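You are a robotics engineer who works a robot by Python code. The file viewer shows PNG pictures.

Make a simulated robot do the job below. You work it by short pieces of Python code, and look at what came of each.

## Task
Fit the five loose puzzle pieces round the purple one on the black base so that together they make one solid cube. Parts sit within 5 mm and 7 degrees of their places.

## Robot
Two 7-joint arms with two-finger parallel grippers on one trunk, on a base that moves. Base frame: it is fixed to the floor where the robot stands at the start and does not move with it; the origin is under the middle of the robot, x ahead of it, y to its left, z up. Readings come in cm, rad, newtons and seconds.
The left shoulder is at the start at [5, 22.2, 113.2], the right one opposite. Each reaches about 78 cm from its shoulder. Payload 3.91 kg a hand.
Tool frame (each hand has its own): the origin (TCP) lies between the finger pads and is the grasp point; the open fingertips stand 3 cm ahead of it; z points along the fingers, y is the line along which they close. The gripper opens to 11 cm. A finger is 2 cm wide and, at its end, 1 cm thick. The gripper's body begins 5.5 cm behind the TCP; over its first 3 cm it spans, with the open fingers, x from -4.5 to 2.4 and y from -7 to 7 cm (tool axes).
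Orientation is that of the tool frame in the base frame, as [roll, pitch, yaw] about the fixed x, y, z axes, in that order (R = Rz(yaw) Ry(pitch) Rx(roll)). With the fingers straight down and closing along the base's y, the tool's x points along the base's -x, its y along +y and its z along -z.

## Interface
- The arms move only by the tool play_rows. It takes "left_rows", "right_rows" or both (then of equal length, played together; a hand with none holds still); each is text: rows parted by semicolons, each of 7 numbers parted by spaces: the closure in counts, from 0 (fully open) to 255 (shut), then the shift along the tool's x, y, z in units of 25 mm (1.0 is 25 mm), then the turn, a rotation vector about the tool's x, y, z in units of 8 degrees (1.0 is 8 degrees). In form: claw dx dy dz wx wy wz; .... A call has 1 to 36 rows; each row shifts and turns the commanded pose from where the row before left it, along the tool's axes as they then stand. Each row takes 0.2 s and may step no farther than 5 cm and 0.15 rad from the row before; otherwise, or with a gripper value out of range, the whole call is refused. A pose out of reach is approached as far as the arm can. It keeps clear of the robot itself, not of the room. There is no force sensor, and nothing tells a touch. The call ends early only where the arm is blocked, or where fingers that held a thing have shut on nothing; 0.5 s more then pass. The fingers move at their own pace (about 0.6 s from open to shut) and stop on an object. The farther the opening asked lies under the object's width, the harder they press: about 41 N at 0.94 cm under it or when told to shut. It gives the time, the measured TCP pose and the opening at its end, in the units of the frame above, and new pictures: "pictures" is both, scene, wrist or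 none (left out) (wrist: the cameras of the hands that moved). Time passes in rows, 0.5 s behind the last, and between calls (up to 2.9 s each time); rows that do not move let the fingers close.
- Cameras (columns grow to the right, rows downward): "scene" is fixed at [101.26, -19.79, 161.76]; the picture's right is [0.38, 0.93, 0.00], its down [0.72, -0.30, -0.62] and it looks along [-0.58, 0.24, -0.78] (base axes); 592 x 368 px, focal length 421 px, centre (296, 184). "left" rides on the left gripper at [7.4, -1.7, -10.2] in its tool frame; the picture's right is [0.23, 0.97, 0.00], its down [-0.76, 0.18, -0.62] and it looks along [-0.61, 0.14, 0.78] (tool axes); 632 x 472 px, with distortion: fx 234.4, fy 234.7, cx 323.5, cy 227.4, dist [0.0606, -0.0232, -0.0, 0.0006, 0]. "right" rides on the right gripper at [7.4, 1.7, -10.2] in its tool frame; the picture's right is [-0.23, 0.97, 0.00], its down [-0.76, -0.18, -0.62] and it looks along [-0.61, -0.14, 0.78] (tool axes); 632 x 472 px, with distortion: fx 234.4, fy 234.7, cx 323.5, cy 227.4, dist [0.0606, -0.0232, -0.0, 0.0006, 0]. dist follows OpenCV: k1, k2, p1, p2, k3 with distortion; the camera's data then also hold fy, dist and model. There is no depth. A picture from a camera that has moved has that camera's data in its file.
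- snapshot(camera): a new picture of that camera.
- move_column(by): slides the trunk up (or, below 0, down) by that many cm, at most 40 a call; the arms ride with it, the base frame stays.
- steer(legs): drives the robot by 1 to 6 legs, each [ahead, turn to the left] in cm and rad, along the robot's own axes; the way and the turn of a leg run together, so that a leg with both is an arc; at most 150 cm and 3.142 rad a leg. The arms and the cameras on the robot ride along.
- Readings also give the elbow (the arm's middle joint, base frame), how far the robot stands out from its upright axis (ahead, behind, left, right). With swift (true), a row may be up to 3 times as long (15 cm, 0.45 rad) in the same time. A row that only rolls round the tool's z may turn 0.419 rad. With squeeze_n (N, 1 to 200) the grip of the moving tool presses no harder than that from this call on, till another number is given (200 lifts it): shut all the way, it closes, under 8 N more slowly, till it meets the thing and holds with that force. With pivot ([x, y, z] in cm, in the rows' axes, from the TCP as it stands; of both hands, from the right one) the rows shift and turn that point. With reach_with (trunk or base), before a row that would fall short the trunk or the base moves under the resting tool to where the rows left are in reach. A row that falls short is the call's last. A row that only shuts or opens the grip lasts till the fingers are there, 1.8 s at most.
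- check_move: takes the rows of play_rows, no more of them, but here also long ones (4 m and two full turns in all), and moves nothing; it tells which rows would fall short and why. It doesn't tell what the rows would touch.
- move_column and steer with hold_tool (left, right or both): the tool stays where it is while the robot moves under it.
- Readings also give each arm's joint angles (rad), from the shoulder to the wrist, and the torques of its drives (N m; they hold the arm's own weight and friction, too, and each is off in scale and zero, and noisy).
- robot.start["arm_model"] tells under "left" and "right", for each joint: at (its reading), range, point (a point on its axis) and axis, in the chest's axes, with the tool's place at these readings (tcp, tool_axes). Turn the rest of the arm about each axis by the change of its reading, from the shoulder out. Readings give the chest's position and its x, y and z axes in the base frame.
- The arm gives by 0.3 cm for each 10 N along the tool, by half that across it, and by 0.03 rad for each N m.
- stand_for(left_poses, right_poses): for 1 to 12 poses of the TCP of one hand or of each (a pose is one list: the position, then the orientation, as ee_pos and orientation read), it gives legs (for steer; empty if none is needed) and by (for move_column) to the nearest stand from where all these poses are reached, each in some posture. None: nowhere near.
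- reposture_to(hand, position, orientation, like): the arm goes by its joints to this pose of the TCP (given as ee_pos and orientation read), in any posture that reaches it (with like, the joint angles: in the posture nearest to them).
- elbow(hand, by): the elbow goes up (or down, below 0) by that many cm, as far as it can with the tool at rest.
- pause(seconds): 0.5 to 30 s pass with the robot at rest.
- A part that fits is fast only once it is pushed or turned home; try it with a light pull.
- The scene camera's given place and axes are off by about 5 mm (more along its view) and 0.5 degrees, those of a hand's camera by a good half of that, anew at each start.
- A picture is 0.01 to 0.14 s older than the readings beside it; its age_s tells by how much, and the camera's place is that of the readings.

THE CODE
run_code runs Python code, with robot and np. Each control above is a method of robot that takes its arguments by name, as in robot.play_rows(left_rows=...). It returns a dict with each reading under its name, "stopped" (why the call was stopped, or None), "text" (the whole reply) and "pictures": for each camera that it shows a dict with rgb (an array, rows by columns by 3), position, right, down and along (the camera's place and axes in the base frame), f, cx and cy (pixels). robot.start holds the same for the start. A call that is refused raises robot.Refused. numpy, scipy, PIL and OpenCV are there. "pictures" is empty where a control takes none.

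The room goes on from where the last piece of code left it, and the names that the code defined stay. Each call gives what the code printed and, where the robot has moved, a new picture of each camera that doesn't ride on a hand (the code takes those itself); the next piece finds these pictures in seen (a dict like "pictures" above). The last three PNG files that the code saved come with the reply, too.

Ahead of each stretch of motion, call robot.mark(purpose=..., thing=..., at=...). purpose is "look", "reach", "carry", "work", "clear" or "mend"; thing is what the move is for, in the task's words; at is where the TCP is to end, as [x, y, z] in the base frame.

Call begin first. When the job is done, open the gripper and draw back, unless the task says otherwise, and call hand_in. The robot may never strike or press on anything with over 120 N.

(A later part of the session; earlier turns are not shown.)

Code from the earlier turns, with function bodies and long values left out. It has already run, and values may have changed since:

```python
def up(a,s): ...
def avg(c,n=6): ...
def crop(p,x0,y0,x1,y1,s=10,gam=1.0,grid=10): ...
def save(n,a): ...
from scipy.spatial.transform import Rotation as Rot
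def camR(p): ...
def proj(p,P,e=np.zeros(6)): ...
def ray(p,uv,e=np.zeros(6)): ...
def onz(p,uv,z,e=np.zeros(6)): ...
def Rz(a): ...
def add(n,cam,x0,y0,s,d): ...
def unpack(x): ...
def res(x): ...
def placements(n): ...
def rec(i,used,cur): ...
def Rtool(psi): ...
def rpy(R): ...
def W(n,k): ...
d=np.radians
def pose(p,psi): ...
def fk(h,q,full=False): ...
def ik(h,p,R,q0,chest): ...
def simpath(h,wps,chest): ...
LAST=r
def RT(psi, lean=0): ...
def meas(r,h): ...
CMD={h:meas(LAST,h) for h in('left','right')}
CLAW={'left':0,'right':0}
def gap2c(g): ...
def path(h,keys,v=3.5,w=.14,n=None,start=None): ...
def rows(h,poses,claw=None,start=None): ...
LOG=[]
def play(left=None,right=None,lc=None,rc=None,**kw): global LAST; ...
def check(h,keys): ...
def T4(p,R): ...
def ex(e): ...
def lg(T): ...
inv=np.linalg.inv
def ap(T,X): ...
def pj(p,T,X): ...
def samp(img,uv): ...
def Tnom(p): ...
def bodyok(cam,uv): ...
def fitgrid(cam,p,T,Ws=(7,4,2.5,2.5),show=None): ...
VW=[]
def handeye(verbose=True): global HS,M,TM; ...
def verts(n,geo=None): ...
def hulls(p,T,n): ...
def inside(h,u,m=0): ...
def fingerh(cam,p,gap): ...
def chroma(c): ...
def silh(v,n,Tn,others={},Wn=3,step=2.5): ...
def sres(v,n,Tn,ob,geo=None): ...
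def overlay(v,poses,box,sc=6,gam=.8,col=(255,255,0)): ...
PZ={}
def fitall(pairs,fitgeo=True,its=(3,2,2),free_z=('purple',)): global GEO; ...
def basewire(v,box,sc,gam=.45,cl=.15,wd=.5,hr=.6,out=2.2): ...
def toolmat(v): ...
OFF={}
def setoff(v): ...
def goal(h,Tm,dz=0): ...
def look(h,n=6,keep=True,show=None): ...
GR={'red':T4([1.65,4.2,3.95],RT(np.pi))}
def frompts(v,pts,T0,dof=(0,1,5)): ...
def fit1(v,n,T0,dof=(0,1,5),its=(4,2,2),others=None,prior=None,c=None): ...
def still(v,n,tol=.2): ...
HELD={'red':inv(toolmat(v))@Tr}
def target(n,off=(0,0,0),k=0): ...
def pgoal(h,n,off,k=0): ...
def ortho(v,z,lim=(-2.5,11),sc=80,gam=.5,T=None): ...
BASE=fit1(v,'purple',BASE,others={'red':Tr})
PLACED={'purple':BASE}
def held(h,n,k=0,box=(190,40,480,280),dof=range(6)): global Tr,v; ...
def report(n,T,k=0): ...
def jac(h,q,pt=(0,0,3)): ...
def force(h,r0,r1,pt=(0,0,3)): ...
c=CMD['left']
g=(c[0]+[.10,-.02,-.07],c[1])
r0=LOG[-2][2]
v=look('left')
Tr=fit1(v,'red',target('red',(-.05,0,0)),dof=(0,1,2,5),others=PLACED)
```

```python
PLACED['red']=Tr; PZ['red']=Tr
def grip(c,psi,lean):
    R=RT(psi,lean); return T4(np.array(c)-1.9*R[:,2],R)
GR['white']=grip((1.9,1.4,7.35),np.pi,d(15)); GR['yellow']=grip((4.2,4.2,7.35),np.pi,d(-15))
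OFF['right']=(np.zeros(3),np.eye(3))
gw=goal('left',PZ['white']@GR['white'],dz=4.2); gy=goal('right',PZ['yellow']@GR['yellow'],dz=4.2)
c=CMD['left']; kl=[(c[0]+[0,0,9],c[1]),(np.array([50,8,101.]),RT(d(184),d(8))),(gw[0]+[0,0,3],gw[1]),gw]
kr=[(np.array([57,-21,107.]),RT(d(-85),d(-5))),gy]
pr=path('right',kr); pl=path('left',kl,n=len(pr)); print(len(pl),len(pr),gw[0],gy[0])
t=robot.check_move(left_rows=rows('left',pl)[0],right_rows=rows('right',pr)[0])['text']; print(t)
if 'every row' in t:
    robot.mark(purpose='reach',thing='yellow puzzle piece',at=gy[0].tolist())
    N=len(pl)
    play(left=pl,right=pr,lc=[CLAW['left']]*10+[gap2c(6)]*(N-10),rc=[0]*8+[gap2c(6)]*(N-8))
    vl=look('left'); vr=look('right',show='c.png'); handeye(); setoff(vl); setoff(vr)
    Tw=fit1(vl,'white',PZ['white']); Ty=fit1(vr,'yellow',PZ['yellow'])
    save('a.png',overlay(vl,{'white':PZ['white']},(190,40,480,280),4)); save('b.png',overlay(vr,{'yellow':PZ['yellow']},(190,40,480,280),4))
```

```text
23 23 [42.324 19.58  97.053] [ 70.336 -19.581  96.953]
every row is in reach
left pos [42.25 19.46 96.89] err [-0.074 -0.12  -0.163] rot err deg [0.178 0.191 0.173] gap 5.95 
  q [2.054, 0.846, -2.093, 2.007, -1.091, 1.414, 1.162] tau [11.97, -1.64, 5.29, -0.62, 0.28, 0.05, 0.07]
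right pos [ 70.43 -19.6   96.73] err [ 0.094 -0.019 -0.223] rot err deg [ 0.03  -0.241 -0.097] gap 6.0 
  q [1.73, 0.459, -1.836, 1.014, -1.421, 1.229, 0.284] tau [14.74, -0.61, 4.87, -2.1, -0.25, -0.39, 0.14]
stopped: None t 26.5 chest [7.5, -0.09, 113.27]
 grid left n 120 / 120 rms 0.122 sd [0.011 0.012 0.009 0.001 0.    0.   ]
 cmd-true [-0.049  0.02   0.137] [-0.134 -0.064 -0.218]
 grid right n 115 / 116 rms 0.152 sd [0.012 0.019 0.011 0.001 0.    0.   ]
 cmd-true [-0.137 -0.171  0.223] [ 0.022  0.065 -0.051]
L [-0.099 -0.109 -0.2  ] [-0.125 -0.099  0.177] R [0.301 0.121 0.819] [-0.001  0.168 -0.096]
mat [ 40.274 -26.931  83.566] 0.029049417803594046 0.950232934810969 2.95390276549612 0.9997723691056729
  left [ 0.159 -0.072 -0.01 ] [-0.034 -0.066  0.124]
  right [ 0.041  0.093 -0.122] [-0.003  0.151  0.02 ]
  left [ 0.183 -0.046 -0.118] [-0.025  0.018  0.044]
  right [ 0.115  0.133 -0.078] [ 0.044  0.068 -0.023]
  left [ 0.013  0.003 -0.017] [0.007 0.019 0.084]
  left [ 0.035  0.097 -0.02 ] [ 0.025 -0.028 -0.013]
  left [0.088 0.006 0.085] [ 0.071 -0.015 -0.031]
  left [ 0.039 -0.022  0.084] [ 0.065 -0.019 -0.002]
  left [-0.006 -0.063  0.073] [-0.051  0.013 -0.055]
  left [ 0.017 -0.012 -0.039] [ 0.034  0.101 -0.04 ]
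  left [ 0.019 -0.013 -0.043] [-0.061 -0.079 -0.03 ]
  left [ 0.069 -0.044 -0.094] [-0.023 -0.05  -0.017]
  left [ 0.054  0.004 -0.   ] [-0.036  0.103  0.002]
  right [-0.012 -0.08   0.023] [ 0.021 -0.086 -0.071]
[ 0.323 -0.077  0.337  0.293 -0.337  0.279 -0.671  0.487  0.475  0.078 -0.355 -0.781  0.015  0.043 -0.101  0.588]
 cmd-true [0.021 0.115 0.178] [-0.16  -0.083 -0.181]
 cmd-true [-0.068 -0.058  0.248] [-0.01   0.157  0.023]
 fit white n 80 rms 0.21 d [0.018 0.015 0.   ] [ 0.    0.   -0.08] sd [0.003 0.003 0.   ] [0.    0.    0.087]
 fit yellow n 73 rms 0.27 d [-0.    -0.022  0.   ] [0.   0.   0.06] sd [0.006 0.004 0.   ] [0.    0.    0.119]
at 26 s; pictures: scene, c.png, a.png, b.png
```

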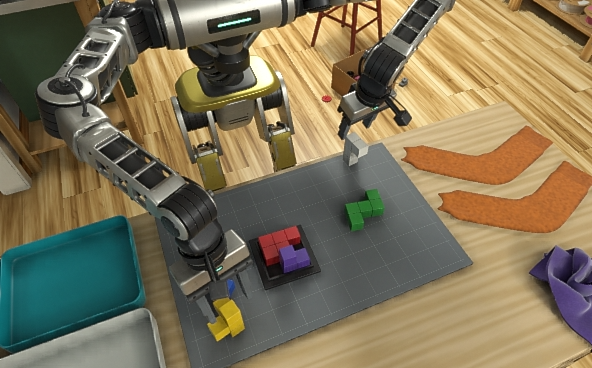

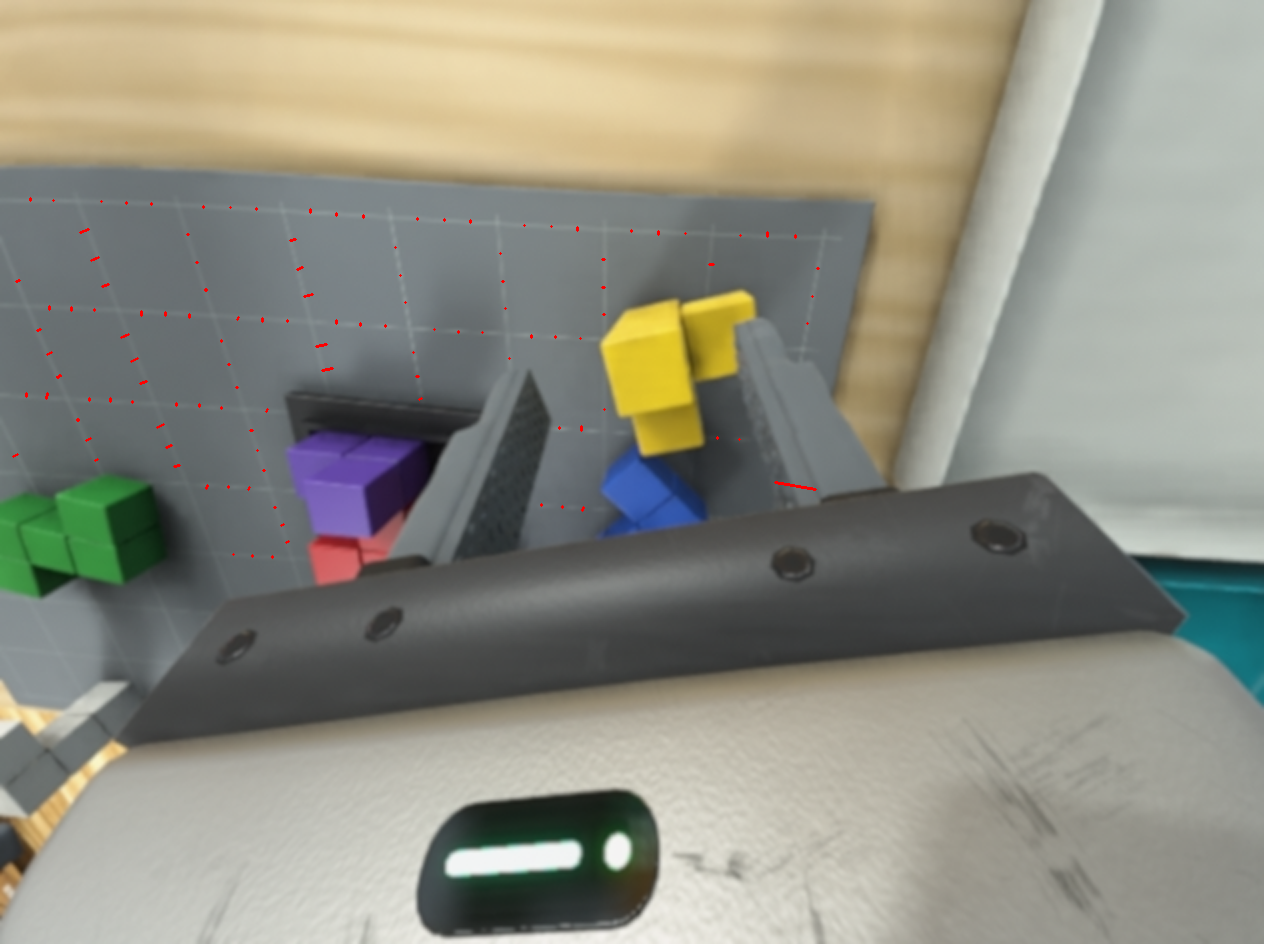

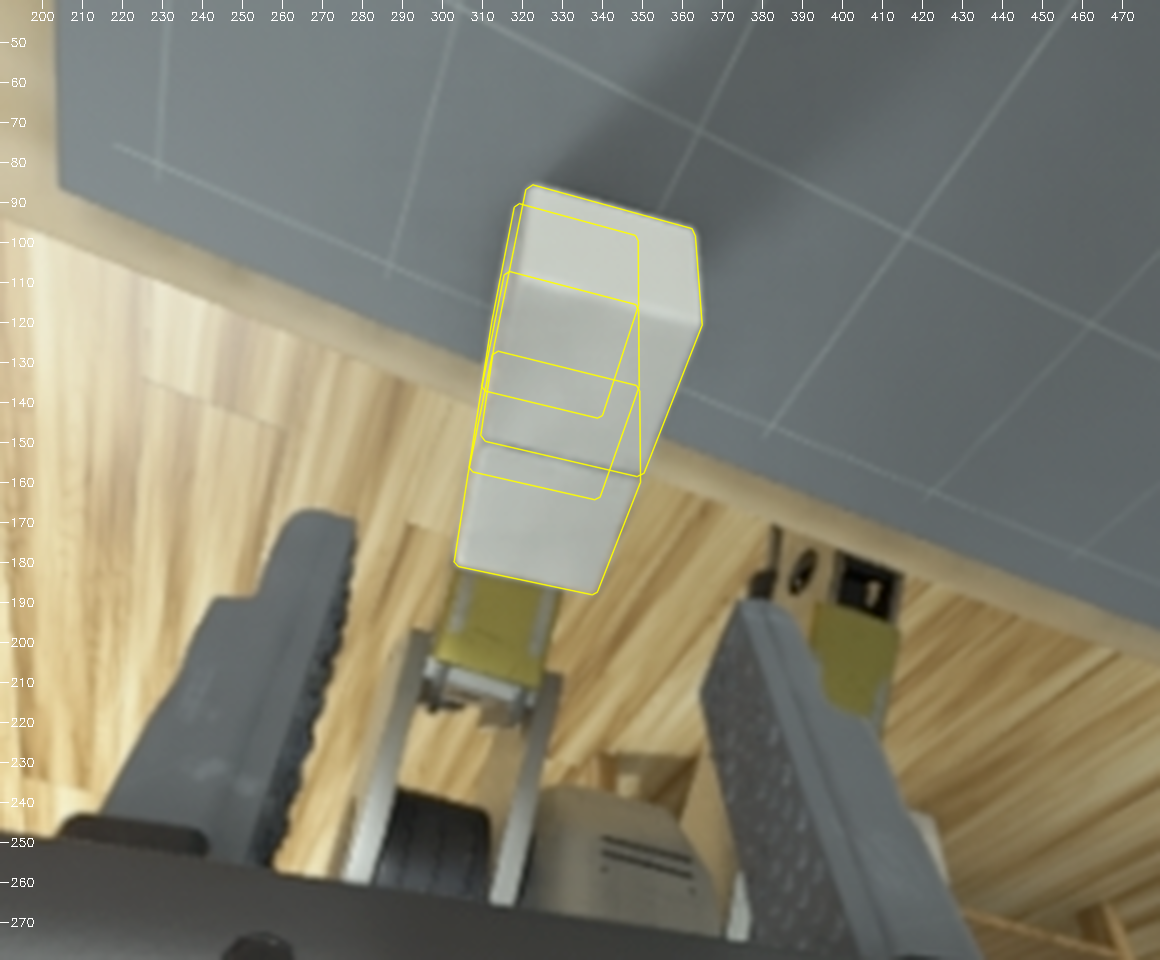

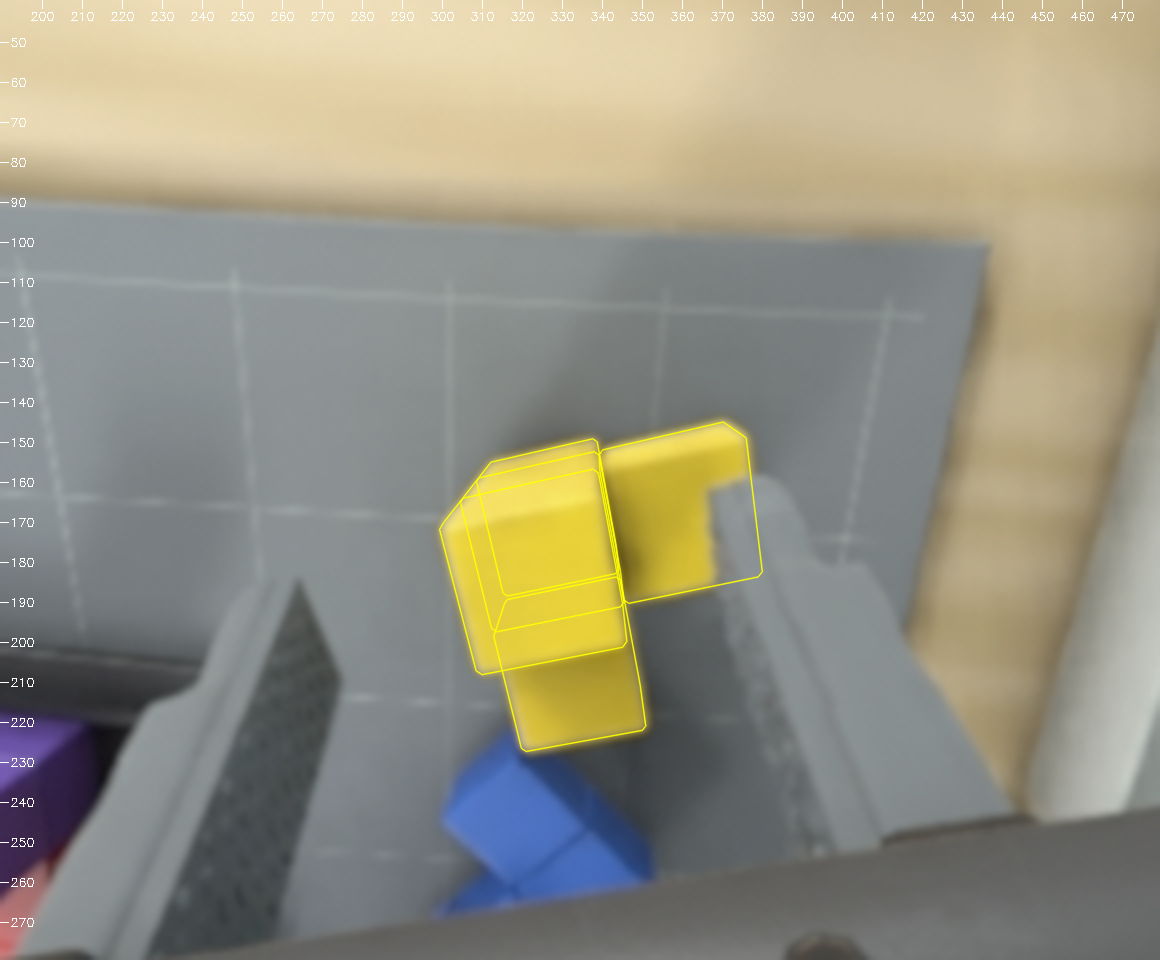

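```python
def pick(h,n,thing):
    global v,Tr
    v=look(h,3,keep=False)
    if not still(v,n): print('moved'); return False
    g=goal(h,PZ[n]@GR[n],dz=.05); K={'left':'lc','right':'rc'}[h]
    robot.mark(purpose='reach',thing=thing,at=g[0].tolist())
    r=play(**{h:path(h,[g],v=1.2)})
    v=look(h,4); e=lg(inv(GR[n])@inv(PZ[n])@toolmat(v)); print('grip err',e[:3],np.degrees(e[3:]))
    ok=not r['stopped'] and still(v,n) and np.abs(e[:3]).max()<.3
    if ok:
        play(**{h:[g],K:255}); v=look(h,keep=False)
        Tr=fit1(v,n,PZ[n],dof=range(6),prior=[.1,.1,.01,.01,.003,.02]); HELD[n]=inv(toolmat(v))@Tr
        e=lg(HELD[n]@GR[n]); print('in hand',e[:3],np.degrees(e[3:]))
    save('a.png',overlay(v,{n:Tr if ok else PZ[n]},(190,40,480,280),4))
    return ok
pick('right','yellow','yellow puzzle piece')
```

```text
grid right n 116 / 116 rms 0.155 sd [0.012 0.02  0.011 0.001 0.    0.   ]
 cmd-true [-0.072 -0.057  0.251] [-0.016  0.141  0.025]
 fit yellow n 73 rms 0.27 d [ 0.    -0.024  0.   ] [0.    0.    0.053] sd [0.006 0.004 0.   ] [0.    0.    0.117]
right pos [ 70.19 -19.72  93.02] err [-0.006  0.026 -0.032] rot err deg [ 0.046 -0.382 -0.079] gap 6.0 
  q [1.669, 0.468, -1.852, 1.03, -1.45, 1.161, 0.297] tau [14.0, -1.32, 5.07, -2.16, -0.23, -0.37, 0.09]
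stopped: None t 28.0 chest [7.51, -0.09, 113.27]
 grid right n 90 / 90 rms 0.118 sd [0.008 0.014 0.008 0.001 0.    0.   ]
 cmd-true [-0.034 -0.023  0.093] [ 0.006  0.425 -0.032]
grip err [ 0.011  0.023 -0.212] [-0.077  0.269 -0.08 ]
 fit yellow n 86 rms 0.09 d [ 0.001 -0.054  0.   ] [ 0.     0.    -0.051] sd [0.001 0.001 0.   ] [0.    0.    0.031]
right pos [ 70.17 -19.69  93.04] err [-0.026  0.056 -0.012] rot err deg [ 0.182  0.01  -0.074] gap 2.65 
  q [1.667, 0.464, -1.848, 1.019, -1.445, 1.168, 0.291] tau [14.09, -1.31, 5.15, -1.85, -0.24, -0.36, 0.13]
stopped: None t 29.1 chest [7.51, -0.08, 113.27]
 grid right n 92 / 92 rms 0.127 sd [0.011 0.014 0.008 0.001 0.    0.   ]
 cmd-true [-0.031 -0.059  0.066] [-0.056 -0.054 -0.005]
 fit yellow n 63 rms 0.13 d [0.053 0.036 0.033] [-0.432  0.096  0.342] sd [0.003 0.004 0.011] [0.262 0.055 0.061]
in hand [ 0.04  -0.061  0.224] [-0.423  0.081 -0.435]
at 29 s; pictures: scene, a.png
```

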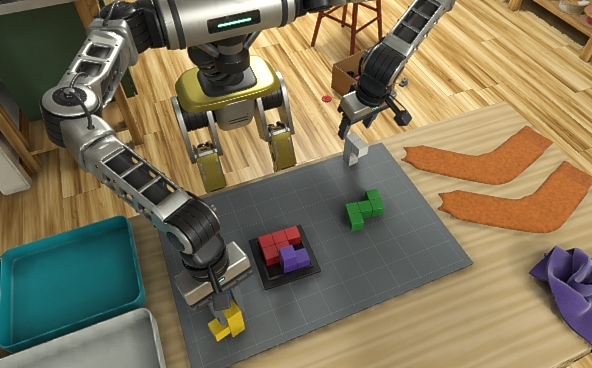

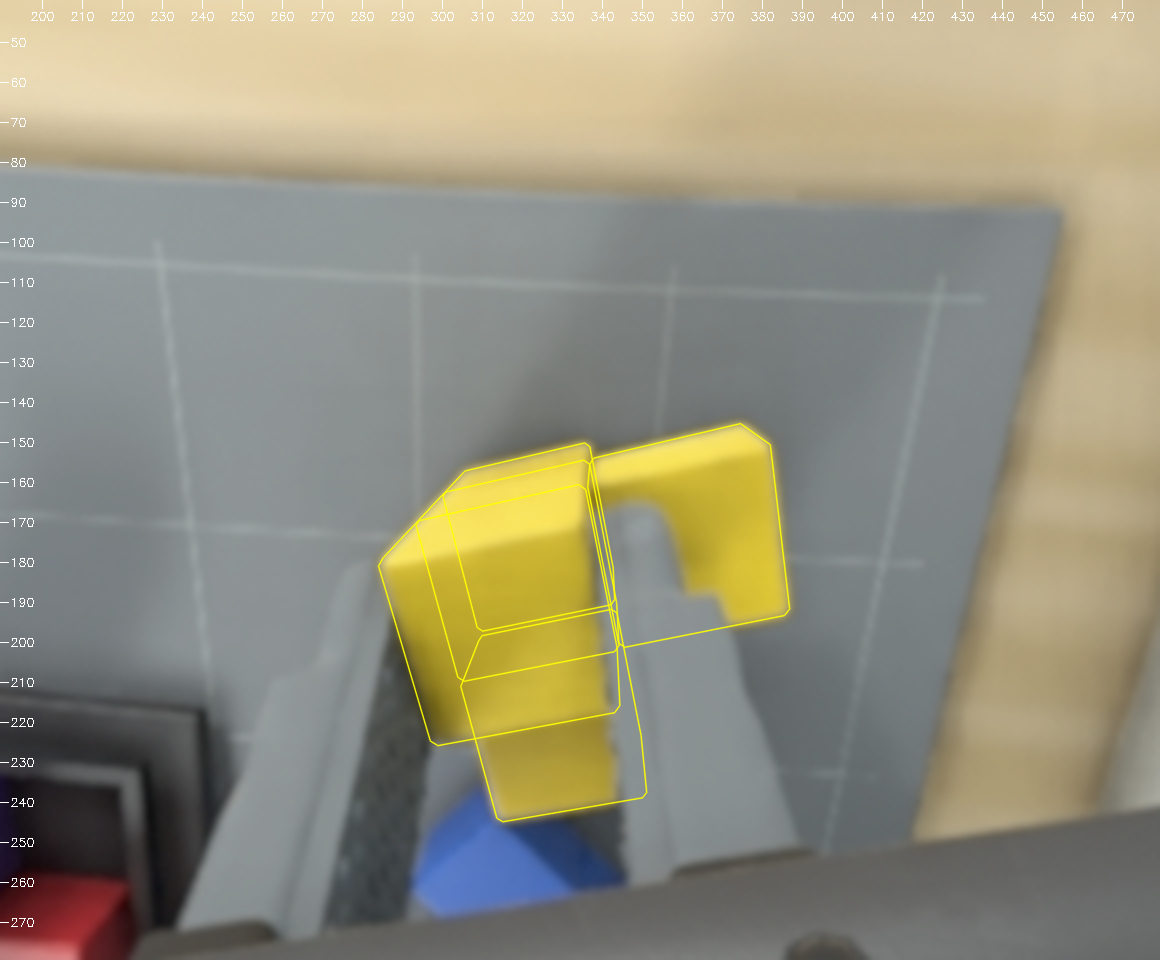

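```python
c=CMD['right']
keys=[(c[0]+[-.5,0,6],c[1]),pgoal('right','yellow',(3,-7,7.5)),pgoal('right','yellow',(0,0.3,6.5)),pgoal('right','yellow',(-.03,.06,3.6))]
keys[1]=(keys[1][0],Rz(d(-20))@keys[1][1])
ps=path('right',keys,v=2.2); t=robot.check_move(right_rows=rows('right',ps)[0])['text']; print(len(ps),t)
assert 'every row' in t
robot.mark(purpose='carry',thing='yellow puzzle piece',at=pgoal('right','yellow',(0,0,0))[0].tolist())
play(right=ps); held('right','yellow')
def scene(): return dict(cam='scene',p=avg('scene'),T=VW[0]['T'],r=LAST)
vs=scene()
for n in PLACED: fit1(v,n,PLACED[n],others={**PLACED,'yellow':Tr})
report('yellow',fit1([v,vs],'yellow',Tr,dof=range(6),others=PLACED,its=(2,2)))
save('a.png',overlay(v,{**PLACED,'yellow':Tr},(230,100,420,280),7)); save('b.png',overlay(vs,{'yellow':Tr},(245,190,335,295),10))
```

```text
17 every row is in reach
right pos [60.59 -3.52 97.67] err [ 0.136 -0.062  0.238] rot err deg [ 0.149  0.003 -0.272] gap 2.65 
  q [1.686, 0.326, -1.676, 1.239, -1.285, 1.333, -0.632] tau [13.74, -0.21, 5.92, -1.21, -0.03, -0.38, 0.15]
stopped: None t 33.1 chest [7.51, 0.07, 113.45]
 grid right n 164 / 164 rms 0.153 sd [0.011 0.013 0.006 0.    0.    0.   ]
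 cmd-true [-0.139 -0.068 -0.059] [-0.248  0.136  0.217]
 fit yellow n 61 rms 0.07 d [ 0.009 -0.027  0.046] [ 0.102 -0.483 -0.594] sd [0.002 0.002 0.005] [0.117 0.04  0.03 ]
== yellow offset [0.12  0.099 3.773] rot [ 0.684 -0.079 -0.815]
purple NOT FOUND
 fit red n 16 rms 0.04 d [0.021 0.005 0.   ] [0.    0.    0.964] sd [0.009 0.003 0.   ] [0.    0.    0.132]
 fit yellow n 82 rms 0.09 d [ 0.004 -0.008  0.004] [-0.596  0.041  0.012] sd [0.002 0.002 0.005] [0.152 0.045 0.037]
== yellow offset [0.128 0.103 3.778] rot [ 0.638 -0.674 -0.806]
at 33 s; pictures: scene, a.png, b.png
```

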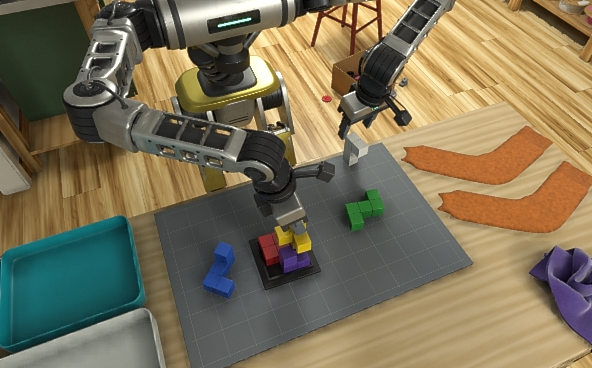

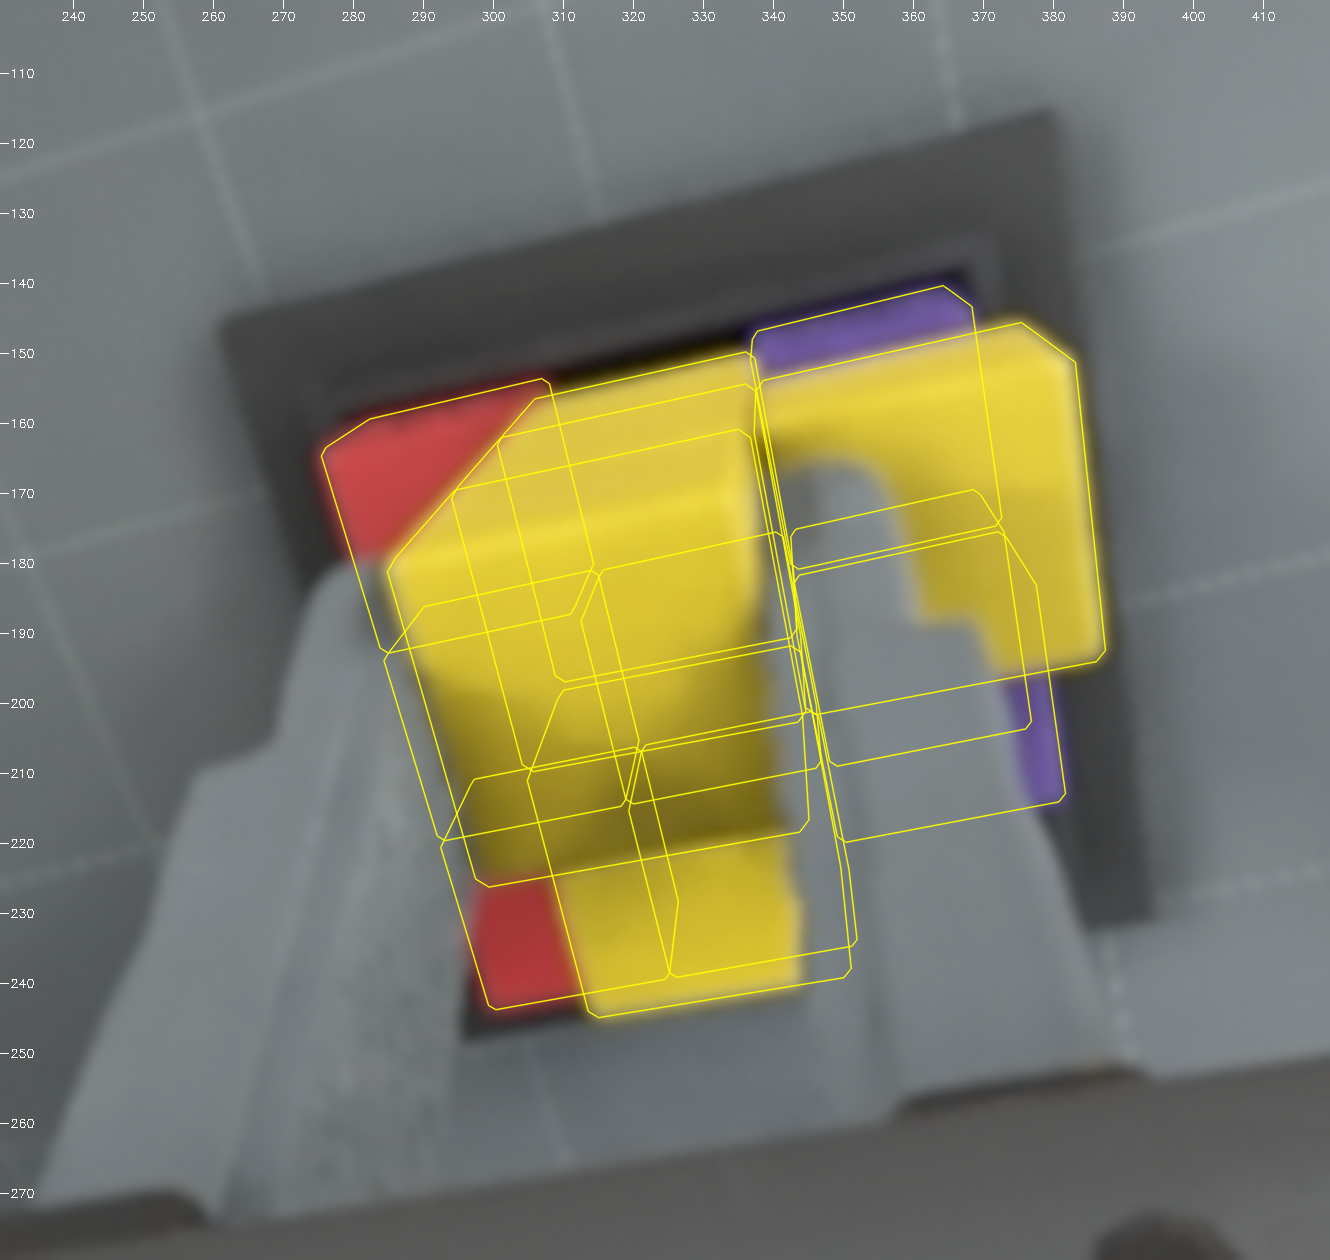

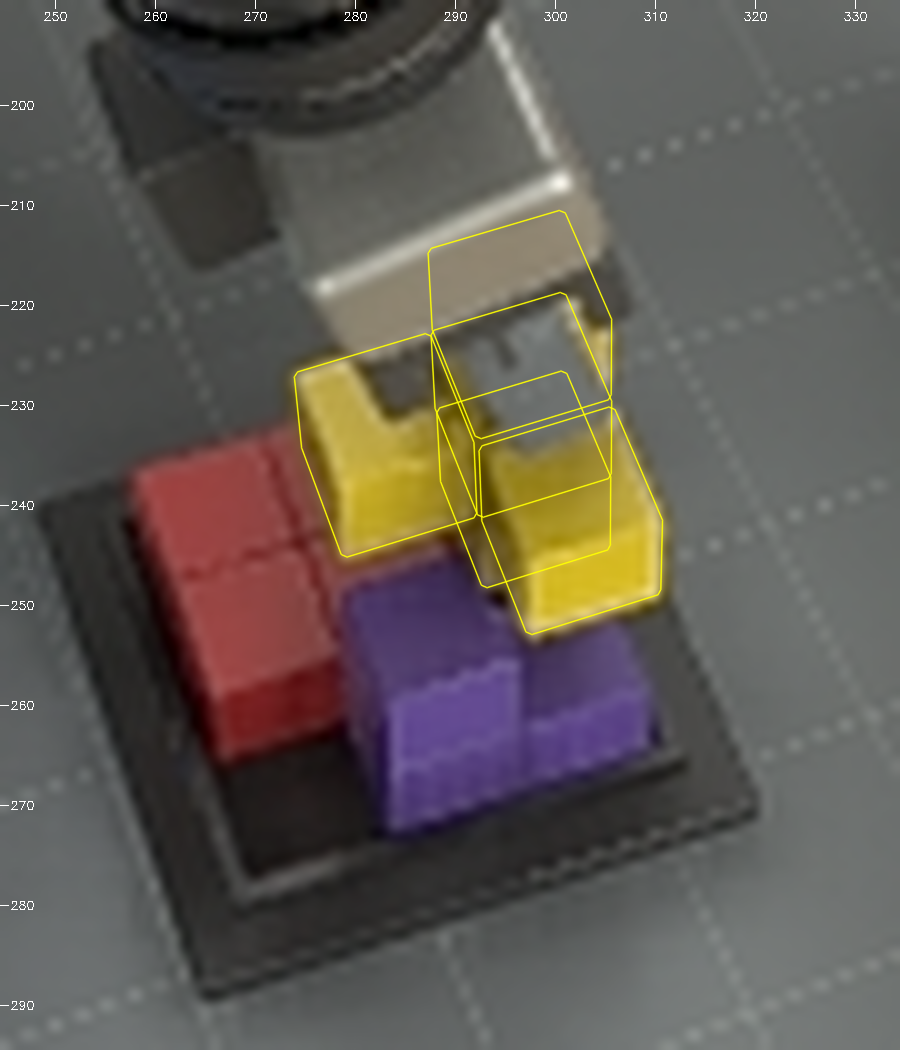

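```python
def inhand(n):
    e=lg(HELD[n]@GR[n]); print('in hand',e[:3],np.degrees(e[3:])); return e
inhand('yellow')
T2=fit1([v,vs],'yellow',Tr,dof=range(6),others=PLACED,its=(2,2),prior=[.1,.1,.1,.005,.005,.005]); HELD['yellow']=inv(toolmat(v))@T2; inhand('yellow'); report('yellow',T2)
r0=LAST
ps=path('right',[pgoal('right','yellow',(-.03,.09,3.25)),pgoal('right','yellow',(-.03,.09,2.2))],v=.5)
play(right=ps); held('right','yellow',box=(230,100,420,280)); force('right',r0,LAST,(0,0,8))
```

```text
in hand [ 0.026 -0.026  0.17 ] [-0.476  0.566  0.163]
 fit yellow n 81 rms 0.11 d [ 0.001 -0.002 -0.006] [-0.065  0.033 -0.011] sd [0.003 0.002 0.007] [0.133 0.057 0.044]
in hand [ 0.029 -0.029  0.178] [-0.542  0.533  0.157]
== yellow offset [0.121 0.1   3.767] rot [ 0.65  -0.144 -0.826]
right pos [60.38 -3.38 95.94] err [0.062 0.032 0.074] rot err deg [ 0.221 -0.086  0.005] gap 2.65 
  q [1.663, 0.323, -1.689, 1.246, -1.302, 1.318, -0.642] tau [13.43, -0.14, 5.96, -0.86, 0.24, -0.09, 0.08]
stopped: None t 34.8 chest [7.52, 0.07, 113.44]
 grid right n 154 / 154 rms 0.147 sd [0.009 0.011 0.005 0.    0.    0.   ]
 cmd-true [-0.024 -0.094 -0.058] [-0.227  0.178  0.076]
 fit yellow n 62 rms 0.08 d [-0.023 -0.003  0.096] [-0.901 -0.619  0.396] sd [0.002 0.001 0.005] [0.075 0.044 0.032]
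== yellow offset [-0.139  0.088  2.295] rot [ 0.601 -0.943  0.538]
force [ 1.429  0.475 -0.525] torque [-0.04  -0.004 -0.058]
at 35 s; pictures: scene, a.png
```

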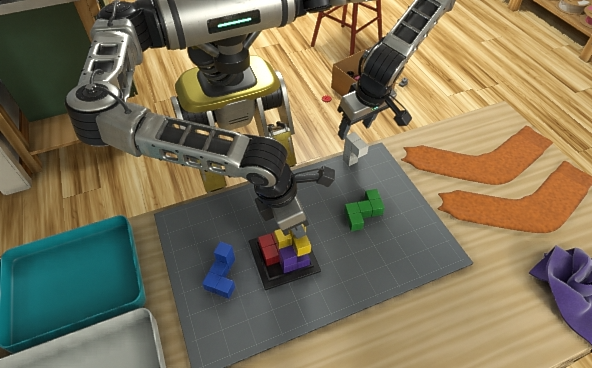

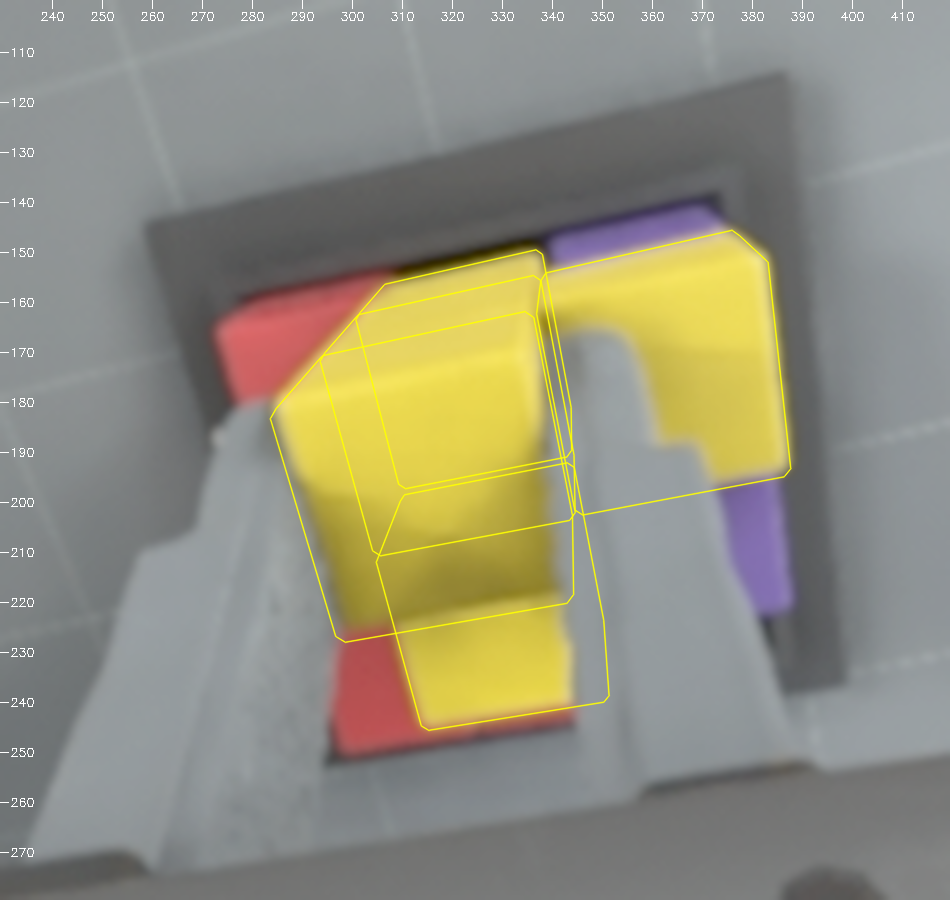

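```python
HELD['yellow']=ex(np.r_[.03,-.03,.2,d(-.3),d(.3),0])@inv(GR['yellow'])
report('yellow',toolmat(v)@HELD['yellow'])
g=pgoal('right','yellow',(-.02,.05,0.0))
ps=path('right',[(g[0]+[0,0,1.4],g[1]),g],v=.7)
play(right=ps); v=look('right'); report('yellow',toolmat(v)@HELD['yellow']); force('right',r0,LAST,(0,0,8))
save('a.png',overlay(v,{'yellow':toolmat(v)@HELD['yellow']},(230,100,420,280),5))
```

```text
== yellow offset [-0.159  0.099  2.176] rot [-0.252  0.15   0.355]
right pos [60.43 -3.54 93.82] err [-0.011 -0.055  0.132] rot err deg [-0.029 -0.036 -0.127] gap 2.65 
  q [1.627, 0.325, -1.703, 1.246, -1.326, 1.281, -0.642] tau [12.85, -0.47, 4.98, -1.3, -0.17, -0.36, 0.11]
stopped: None t 36.6 chest [7.49, 0.06, 113.45]
 grid right n 144 / 144 rms 0.138 sd [0.007 0.008 0.004 0.    0.    0.   ]
 cmd-true [ 0.051 -0.043 -0.091] [-0.021  0.003  0.029]
== yellow offset [-0.107 -0.022  0.031] rot [-0.213  0.166  0.047]
force [-0.442 -0.271  2.661] torque [ 0.002 -0.007 -0.034]
at 37 s; pictures: scene, a.png
```

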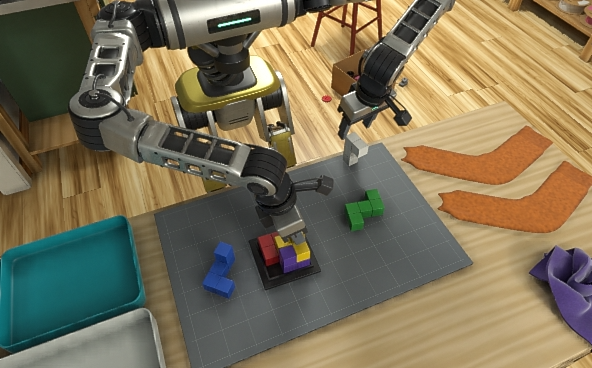

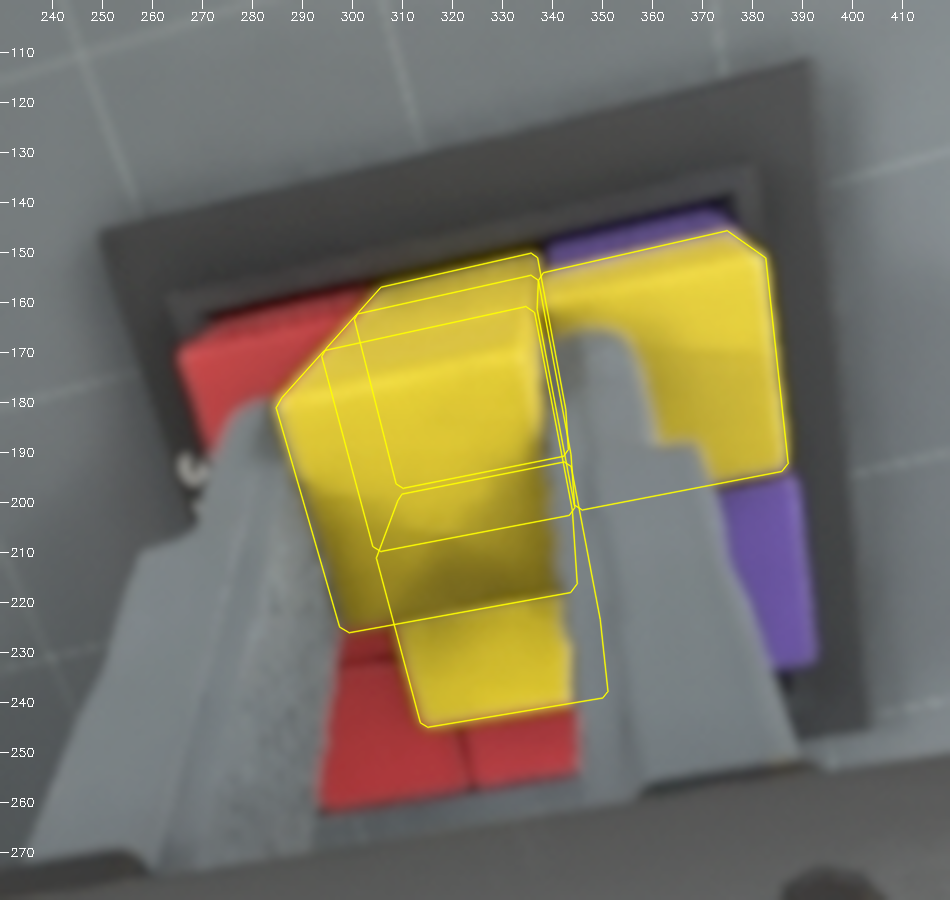

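```python
GR['blue']=T4([4.2,1.6,3.7],RT(d(-90)))
handeye(False); setoff(v)
c=CMD['right']; gb=goal('right',PZ['blue']@GR['blue'],dz=6.3)
robot.mark(purpose='clear',thing='yellow puzzle piece',at=(c[0]+[0,0,5]).tolist())
play(right=[c],rc=gap2c(5.5))
ps=path('right',[(c[0]+[0,-.3,4.8],c[1]),((c[0]+gb[0])/2+[0,-1,5.3],RT(d(-113),d(-7))),gb],v=2.2)
t=robot.check_move(right_rows=rows('right',ps)[0])['text']; print(len(ps),t); assert 'every row' in t
robot.mark(purpose='reach',thing='blue puzzle piece',at=(gb[0]-[0,0,6.3]).tolist())
play(right=ps,rc=[CLAW['right']]*3+[0]*(len(ps)-3))
v=look('right'); vs=scene(); PZ['yellow']=target('yellow')
Ty=fit1([v,vs],'yellow',target('yellow'),dof=(0,1,2,5),others=PLACED); report('yellow',Ty); PZ['yellow']=PLACED['yellow']=Ty
fit1(v,'blue',PZ['blue'])
save('a.png',overlay(v,{'blue':PZ['blue']},(0,0,480,280),3)); save('b.png',overlay(vs,PLACED,(245,200,335,295),10))
```

```text
cmd-true [ 0.036 -0.012 -0.133] [ 0.008 -0.04   0.059]
right pos [60.42 -3.49 93.73] err [-0.021 -0.005  0.042] rot err deg [-0.024  0.075 -0.213] gap 5.45 
  q [1.625, 0.325, -1.705, 1.243, -1.326, 1.279, -0.644] tau [13.88, -1.13, 5.86, -0.97, -0.06, -0.35, 0.15]
stopped: None t 37.1 chest [7.51, 0.07, 113.44]
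12 every row is in reach
right pos [ 59.34 -18.86  93.28] err [ 0.016  0.156 -0.133] rot err deg [-0.271 -0.152 -0.178] gap 10.98 
  q [1.742, 0.606, -1.869, 1.426, -1.407, 1.395, -0.021] tau [12.96, -0.89, 5.97, -1.48, -0.15, -0.09, 0.08]
stopped: None t 40.0 chest [7.51, 0.06, 113.4]
 grid right n 109 / 110 rms 0.154 sd [0.011 0.011 0.005 0.001 0.    0.   ]
 cmd-true [-0.105 -0.195  0.1  ] [0.349 0.256 0.003]
 fit yellow n 51 rms 0.17 d [ 0.035  0.146 -0.174] [ 0.     0.    -0.158] sd [0.023 0.022 0.043] [0.   0.   0.14]
== yellow offset [-0.146  0.035 -0.174] rot [ 0.     0.    -0.158]
 fit blue n 142 rms 0.07 d [-0.049 -0.015  0.   ] [ 0.     0.    -0.153] sd [0.001 0.001 0.   ] [0.    0.    0.012]
at 40 s; pictures: scene, a.png, b.png
```

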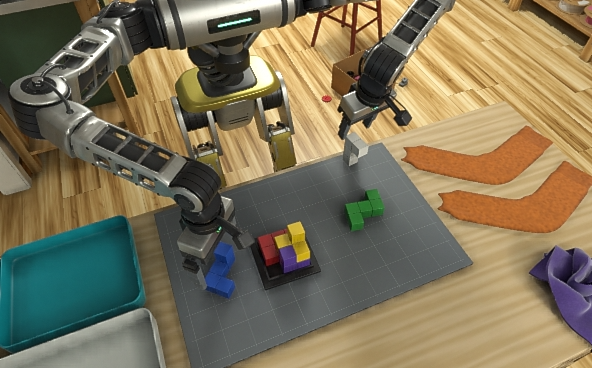

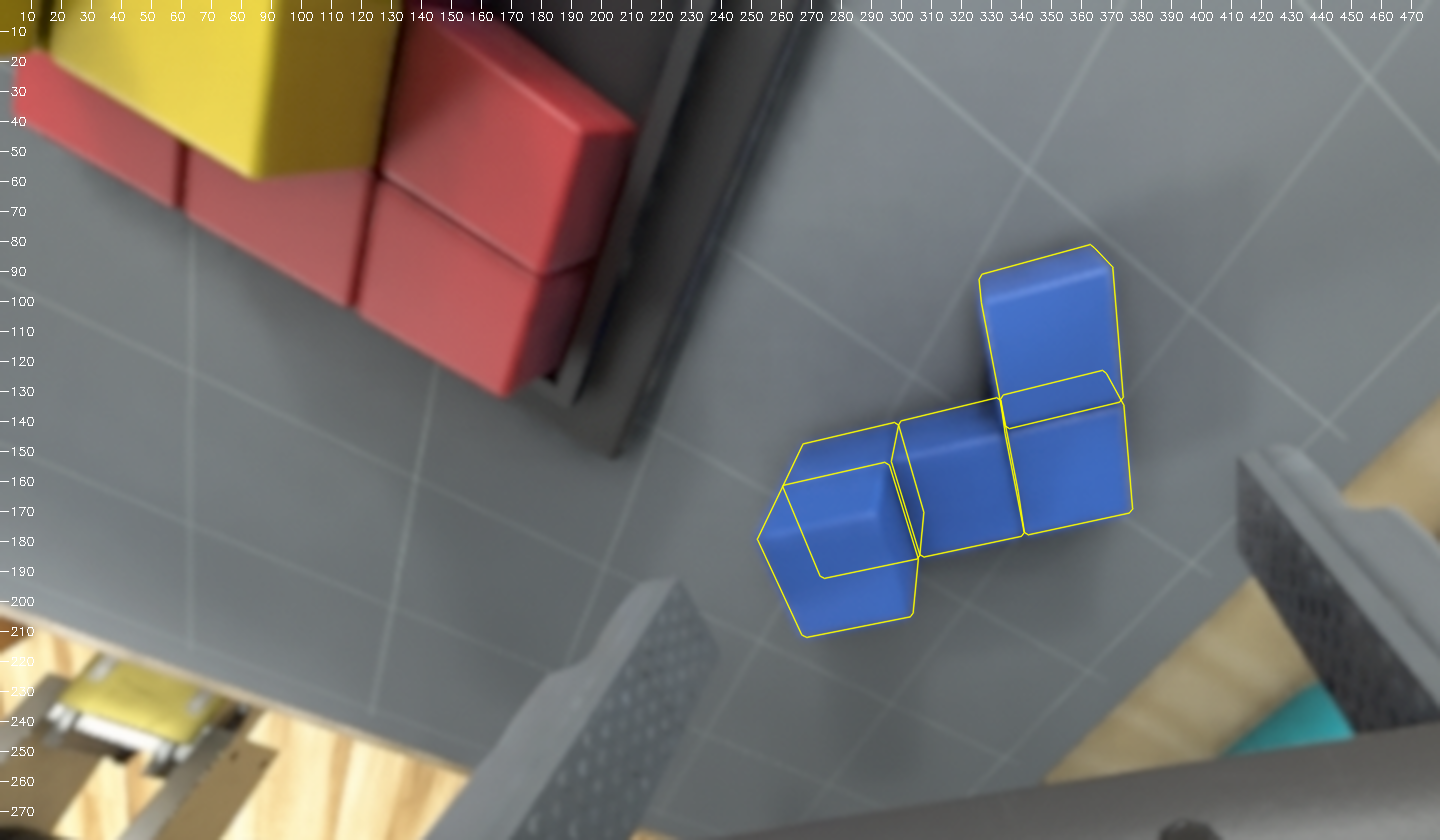

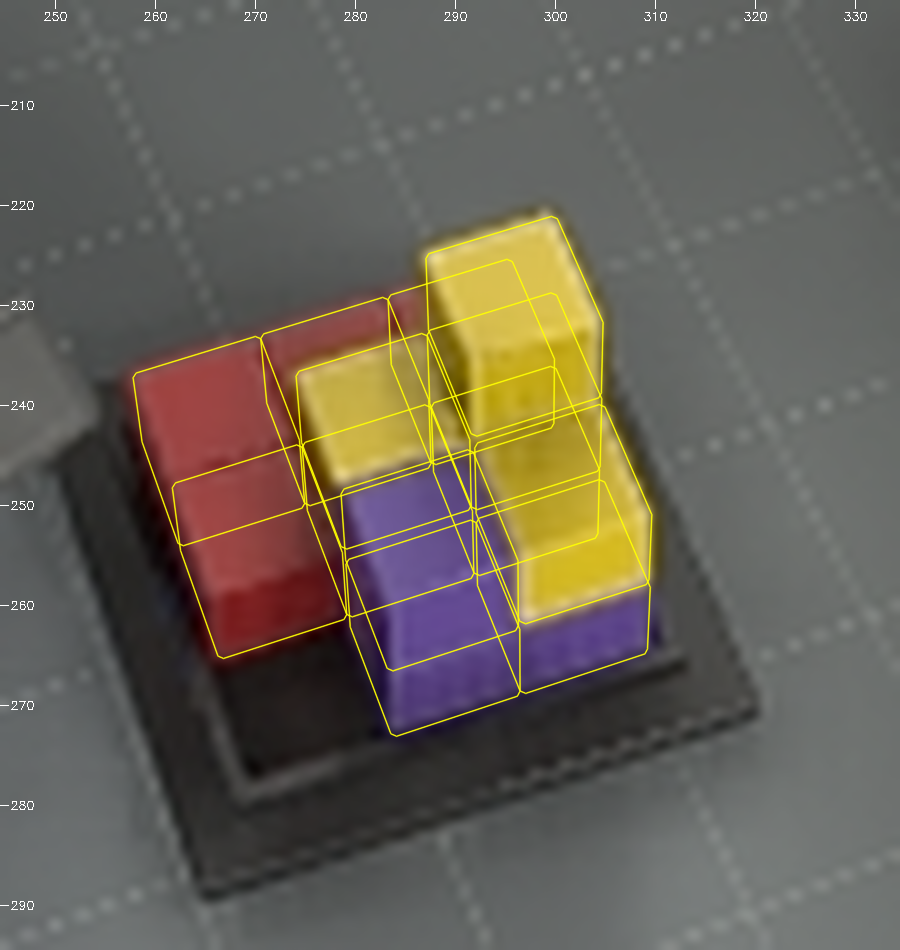

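```python
for n in('yellow','red'):
    T=fit1([v,vs],n,target(n),others=PLACED); report(n,T); PZ[n]=PLACED[n]=T
PZ['blue']=fit1(v,'blue',PZ['blue'])
pick('right','blue','blue puzzle piece')
```

```text
fit yellow n 71 rms 0.16 d [-0.077  0.061  0.   ] [ 0.    0.   -0.02] sd [0.002 0.004 0.   ] [0.    0.    0.085]
== yellow offset [-0.061 -0.077  0.   ] rot [ 0.    0.   -0.02]
 fit red n 110 rms 0.29 d [-0.083 -0.011  0.   ] [0.    0.    0.006] sd [0.003 0.015 0.   ] [0.    0.    0.064]
== red offset [-0.083 -0.011  0.   ] rot [0.    0.    0.006]
 fit blue n 142 rms 0.07 d [-0.049 -0.015  0.   ] [ 0.     0.    -0.153] sd [0.001 0.001 0.   ] [0.    0.    0.012]
 grid right n 109 / 110 rms 0.155 sd [0.011 0.011 0.005 0.001 0.    0.   ]
 cmd-true [-0.106 -0.194  0.101] [0.348 0.251 0.006]
 fit blue n 142 rms 0.07 d [-0.  0.  0.] [0.    0.    0.007] sd [0.001 0.001 0.   ] [0.    0.    0.013]
right pos [ 59.2  -19.17  87.45] err [0.065 0.004 0.053] rot err deg [ 0.122 -0.257  0.2  ] gap 10.98 
  q [1.632, 0.604, -1.897, 1.405, -1.466, 1.288, -0.031] tau [12.25, -0.58, 5.65, -1.0, -0.14, -0.15, 0.08]
stopped: None t 42.0 chest [7.51, 0.06, 113.4]
 grid right n 61 / 61 rms 0.086 sd [0.004 0.006 0.002 0.    0.    0.   ]
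 cmd-true [-0.143  0.022 -0.053] [ 0.011  0.326 -0.279]
grip err [-0.13   0.176 -0.203] [ 0.18   0.294 -0.286]
 fit blue n 188 rms 0.07 d [-0.001  0.001  0.   ] [0.    0.    0.004] sd [0.001 0.    0.   ] [0.    0.    0.008]
right pos [ 59.18 -19.16  87.45] err [0.045 0.014 0.053] rot err deg [ 0.042 -0.34  -0.259] gap 8.29 
  q [1.632, 0.604, -1.897, 1.407, -1.466, 1.288, -0.023] tau [12.53, -1.12, 5.66, -1.41, -0.12, -0.07, 0.11]
stopped: None t 43.2 chest [7.51, 0.07, 113.4]
 grid right n 65 / 66 rms 0.088 sd [0.004 0.006 0.002 0.    0.    0.   ]
 cmd-true [-0.126  0.014 -0.051] [0.045 0.318 0.141]
 fit blue n 149 rms 0.06 d [ 0.129 -0.005  0.005] [ 0.303 -0.261  0.132] sd [0.001 0.001 0.001] [0.03  0.027 0.012]
in hand [ 0.122 -0.036  0.199] [-0.422  0.037 -0.267]
at 43 s; pictures: scene, a.png
```

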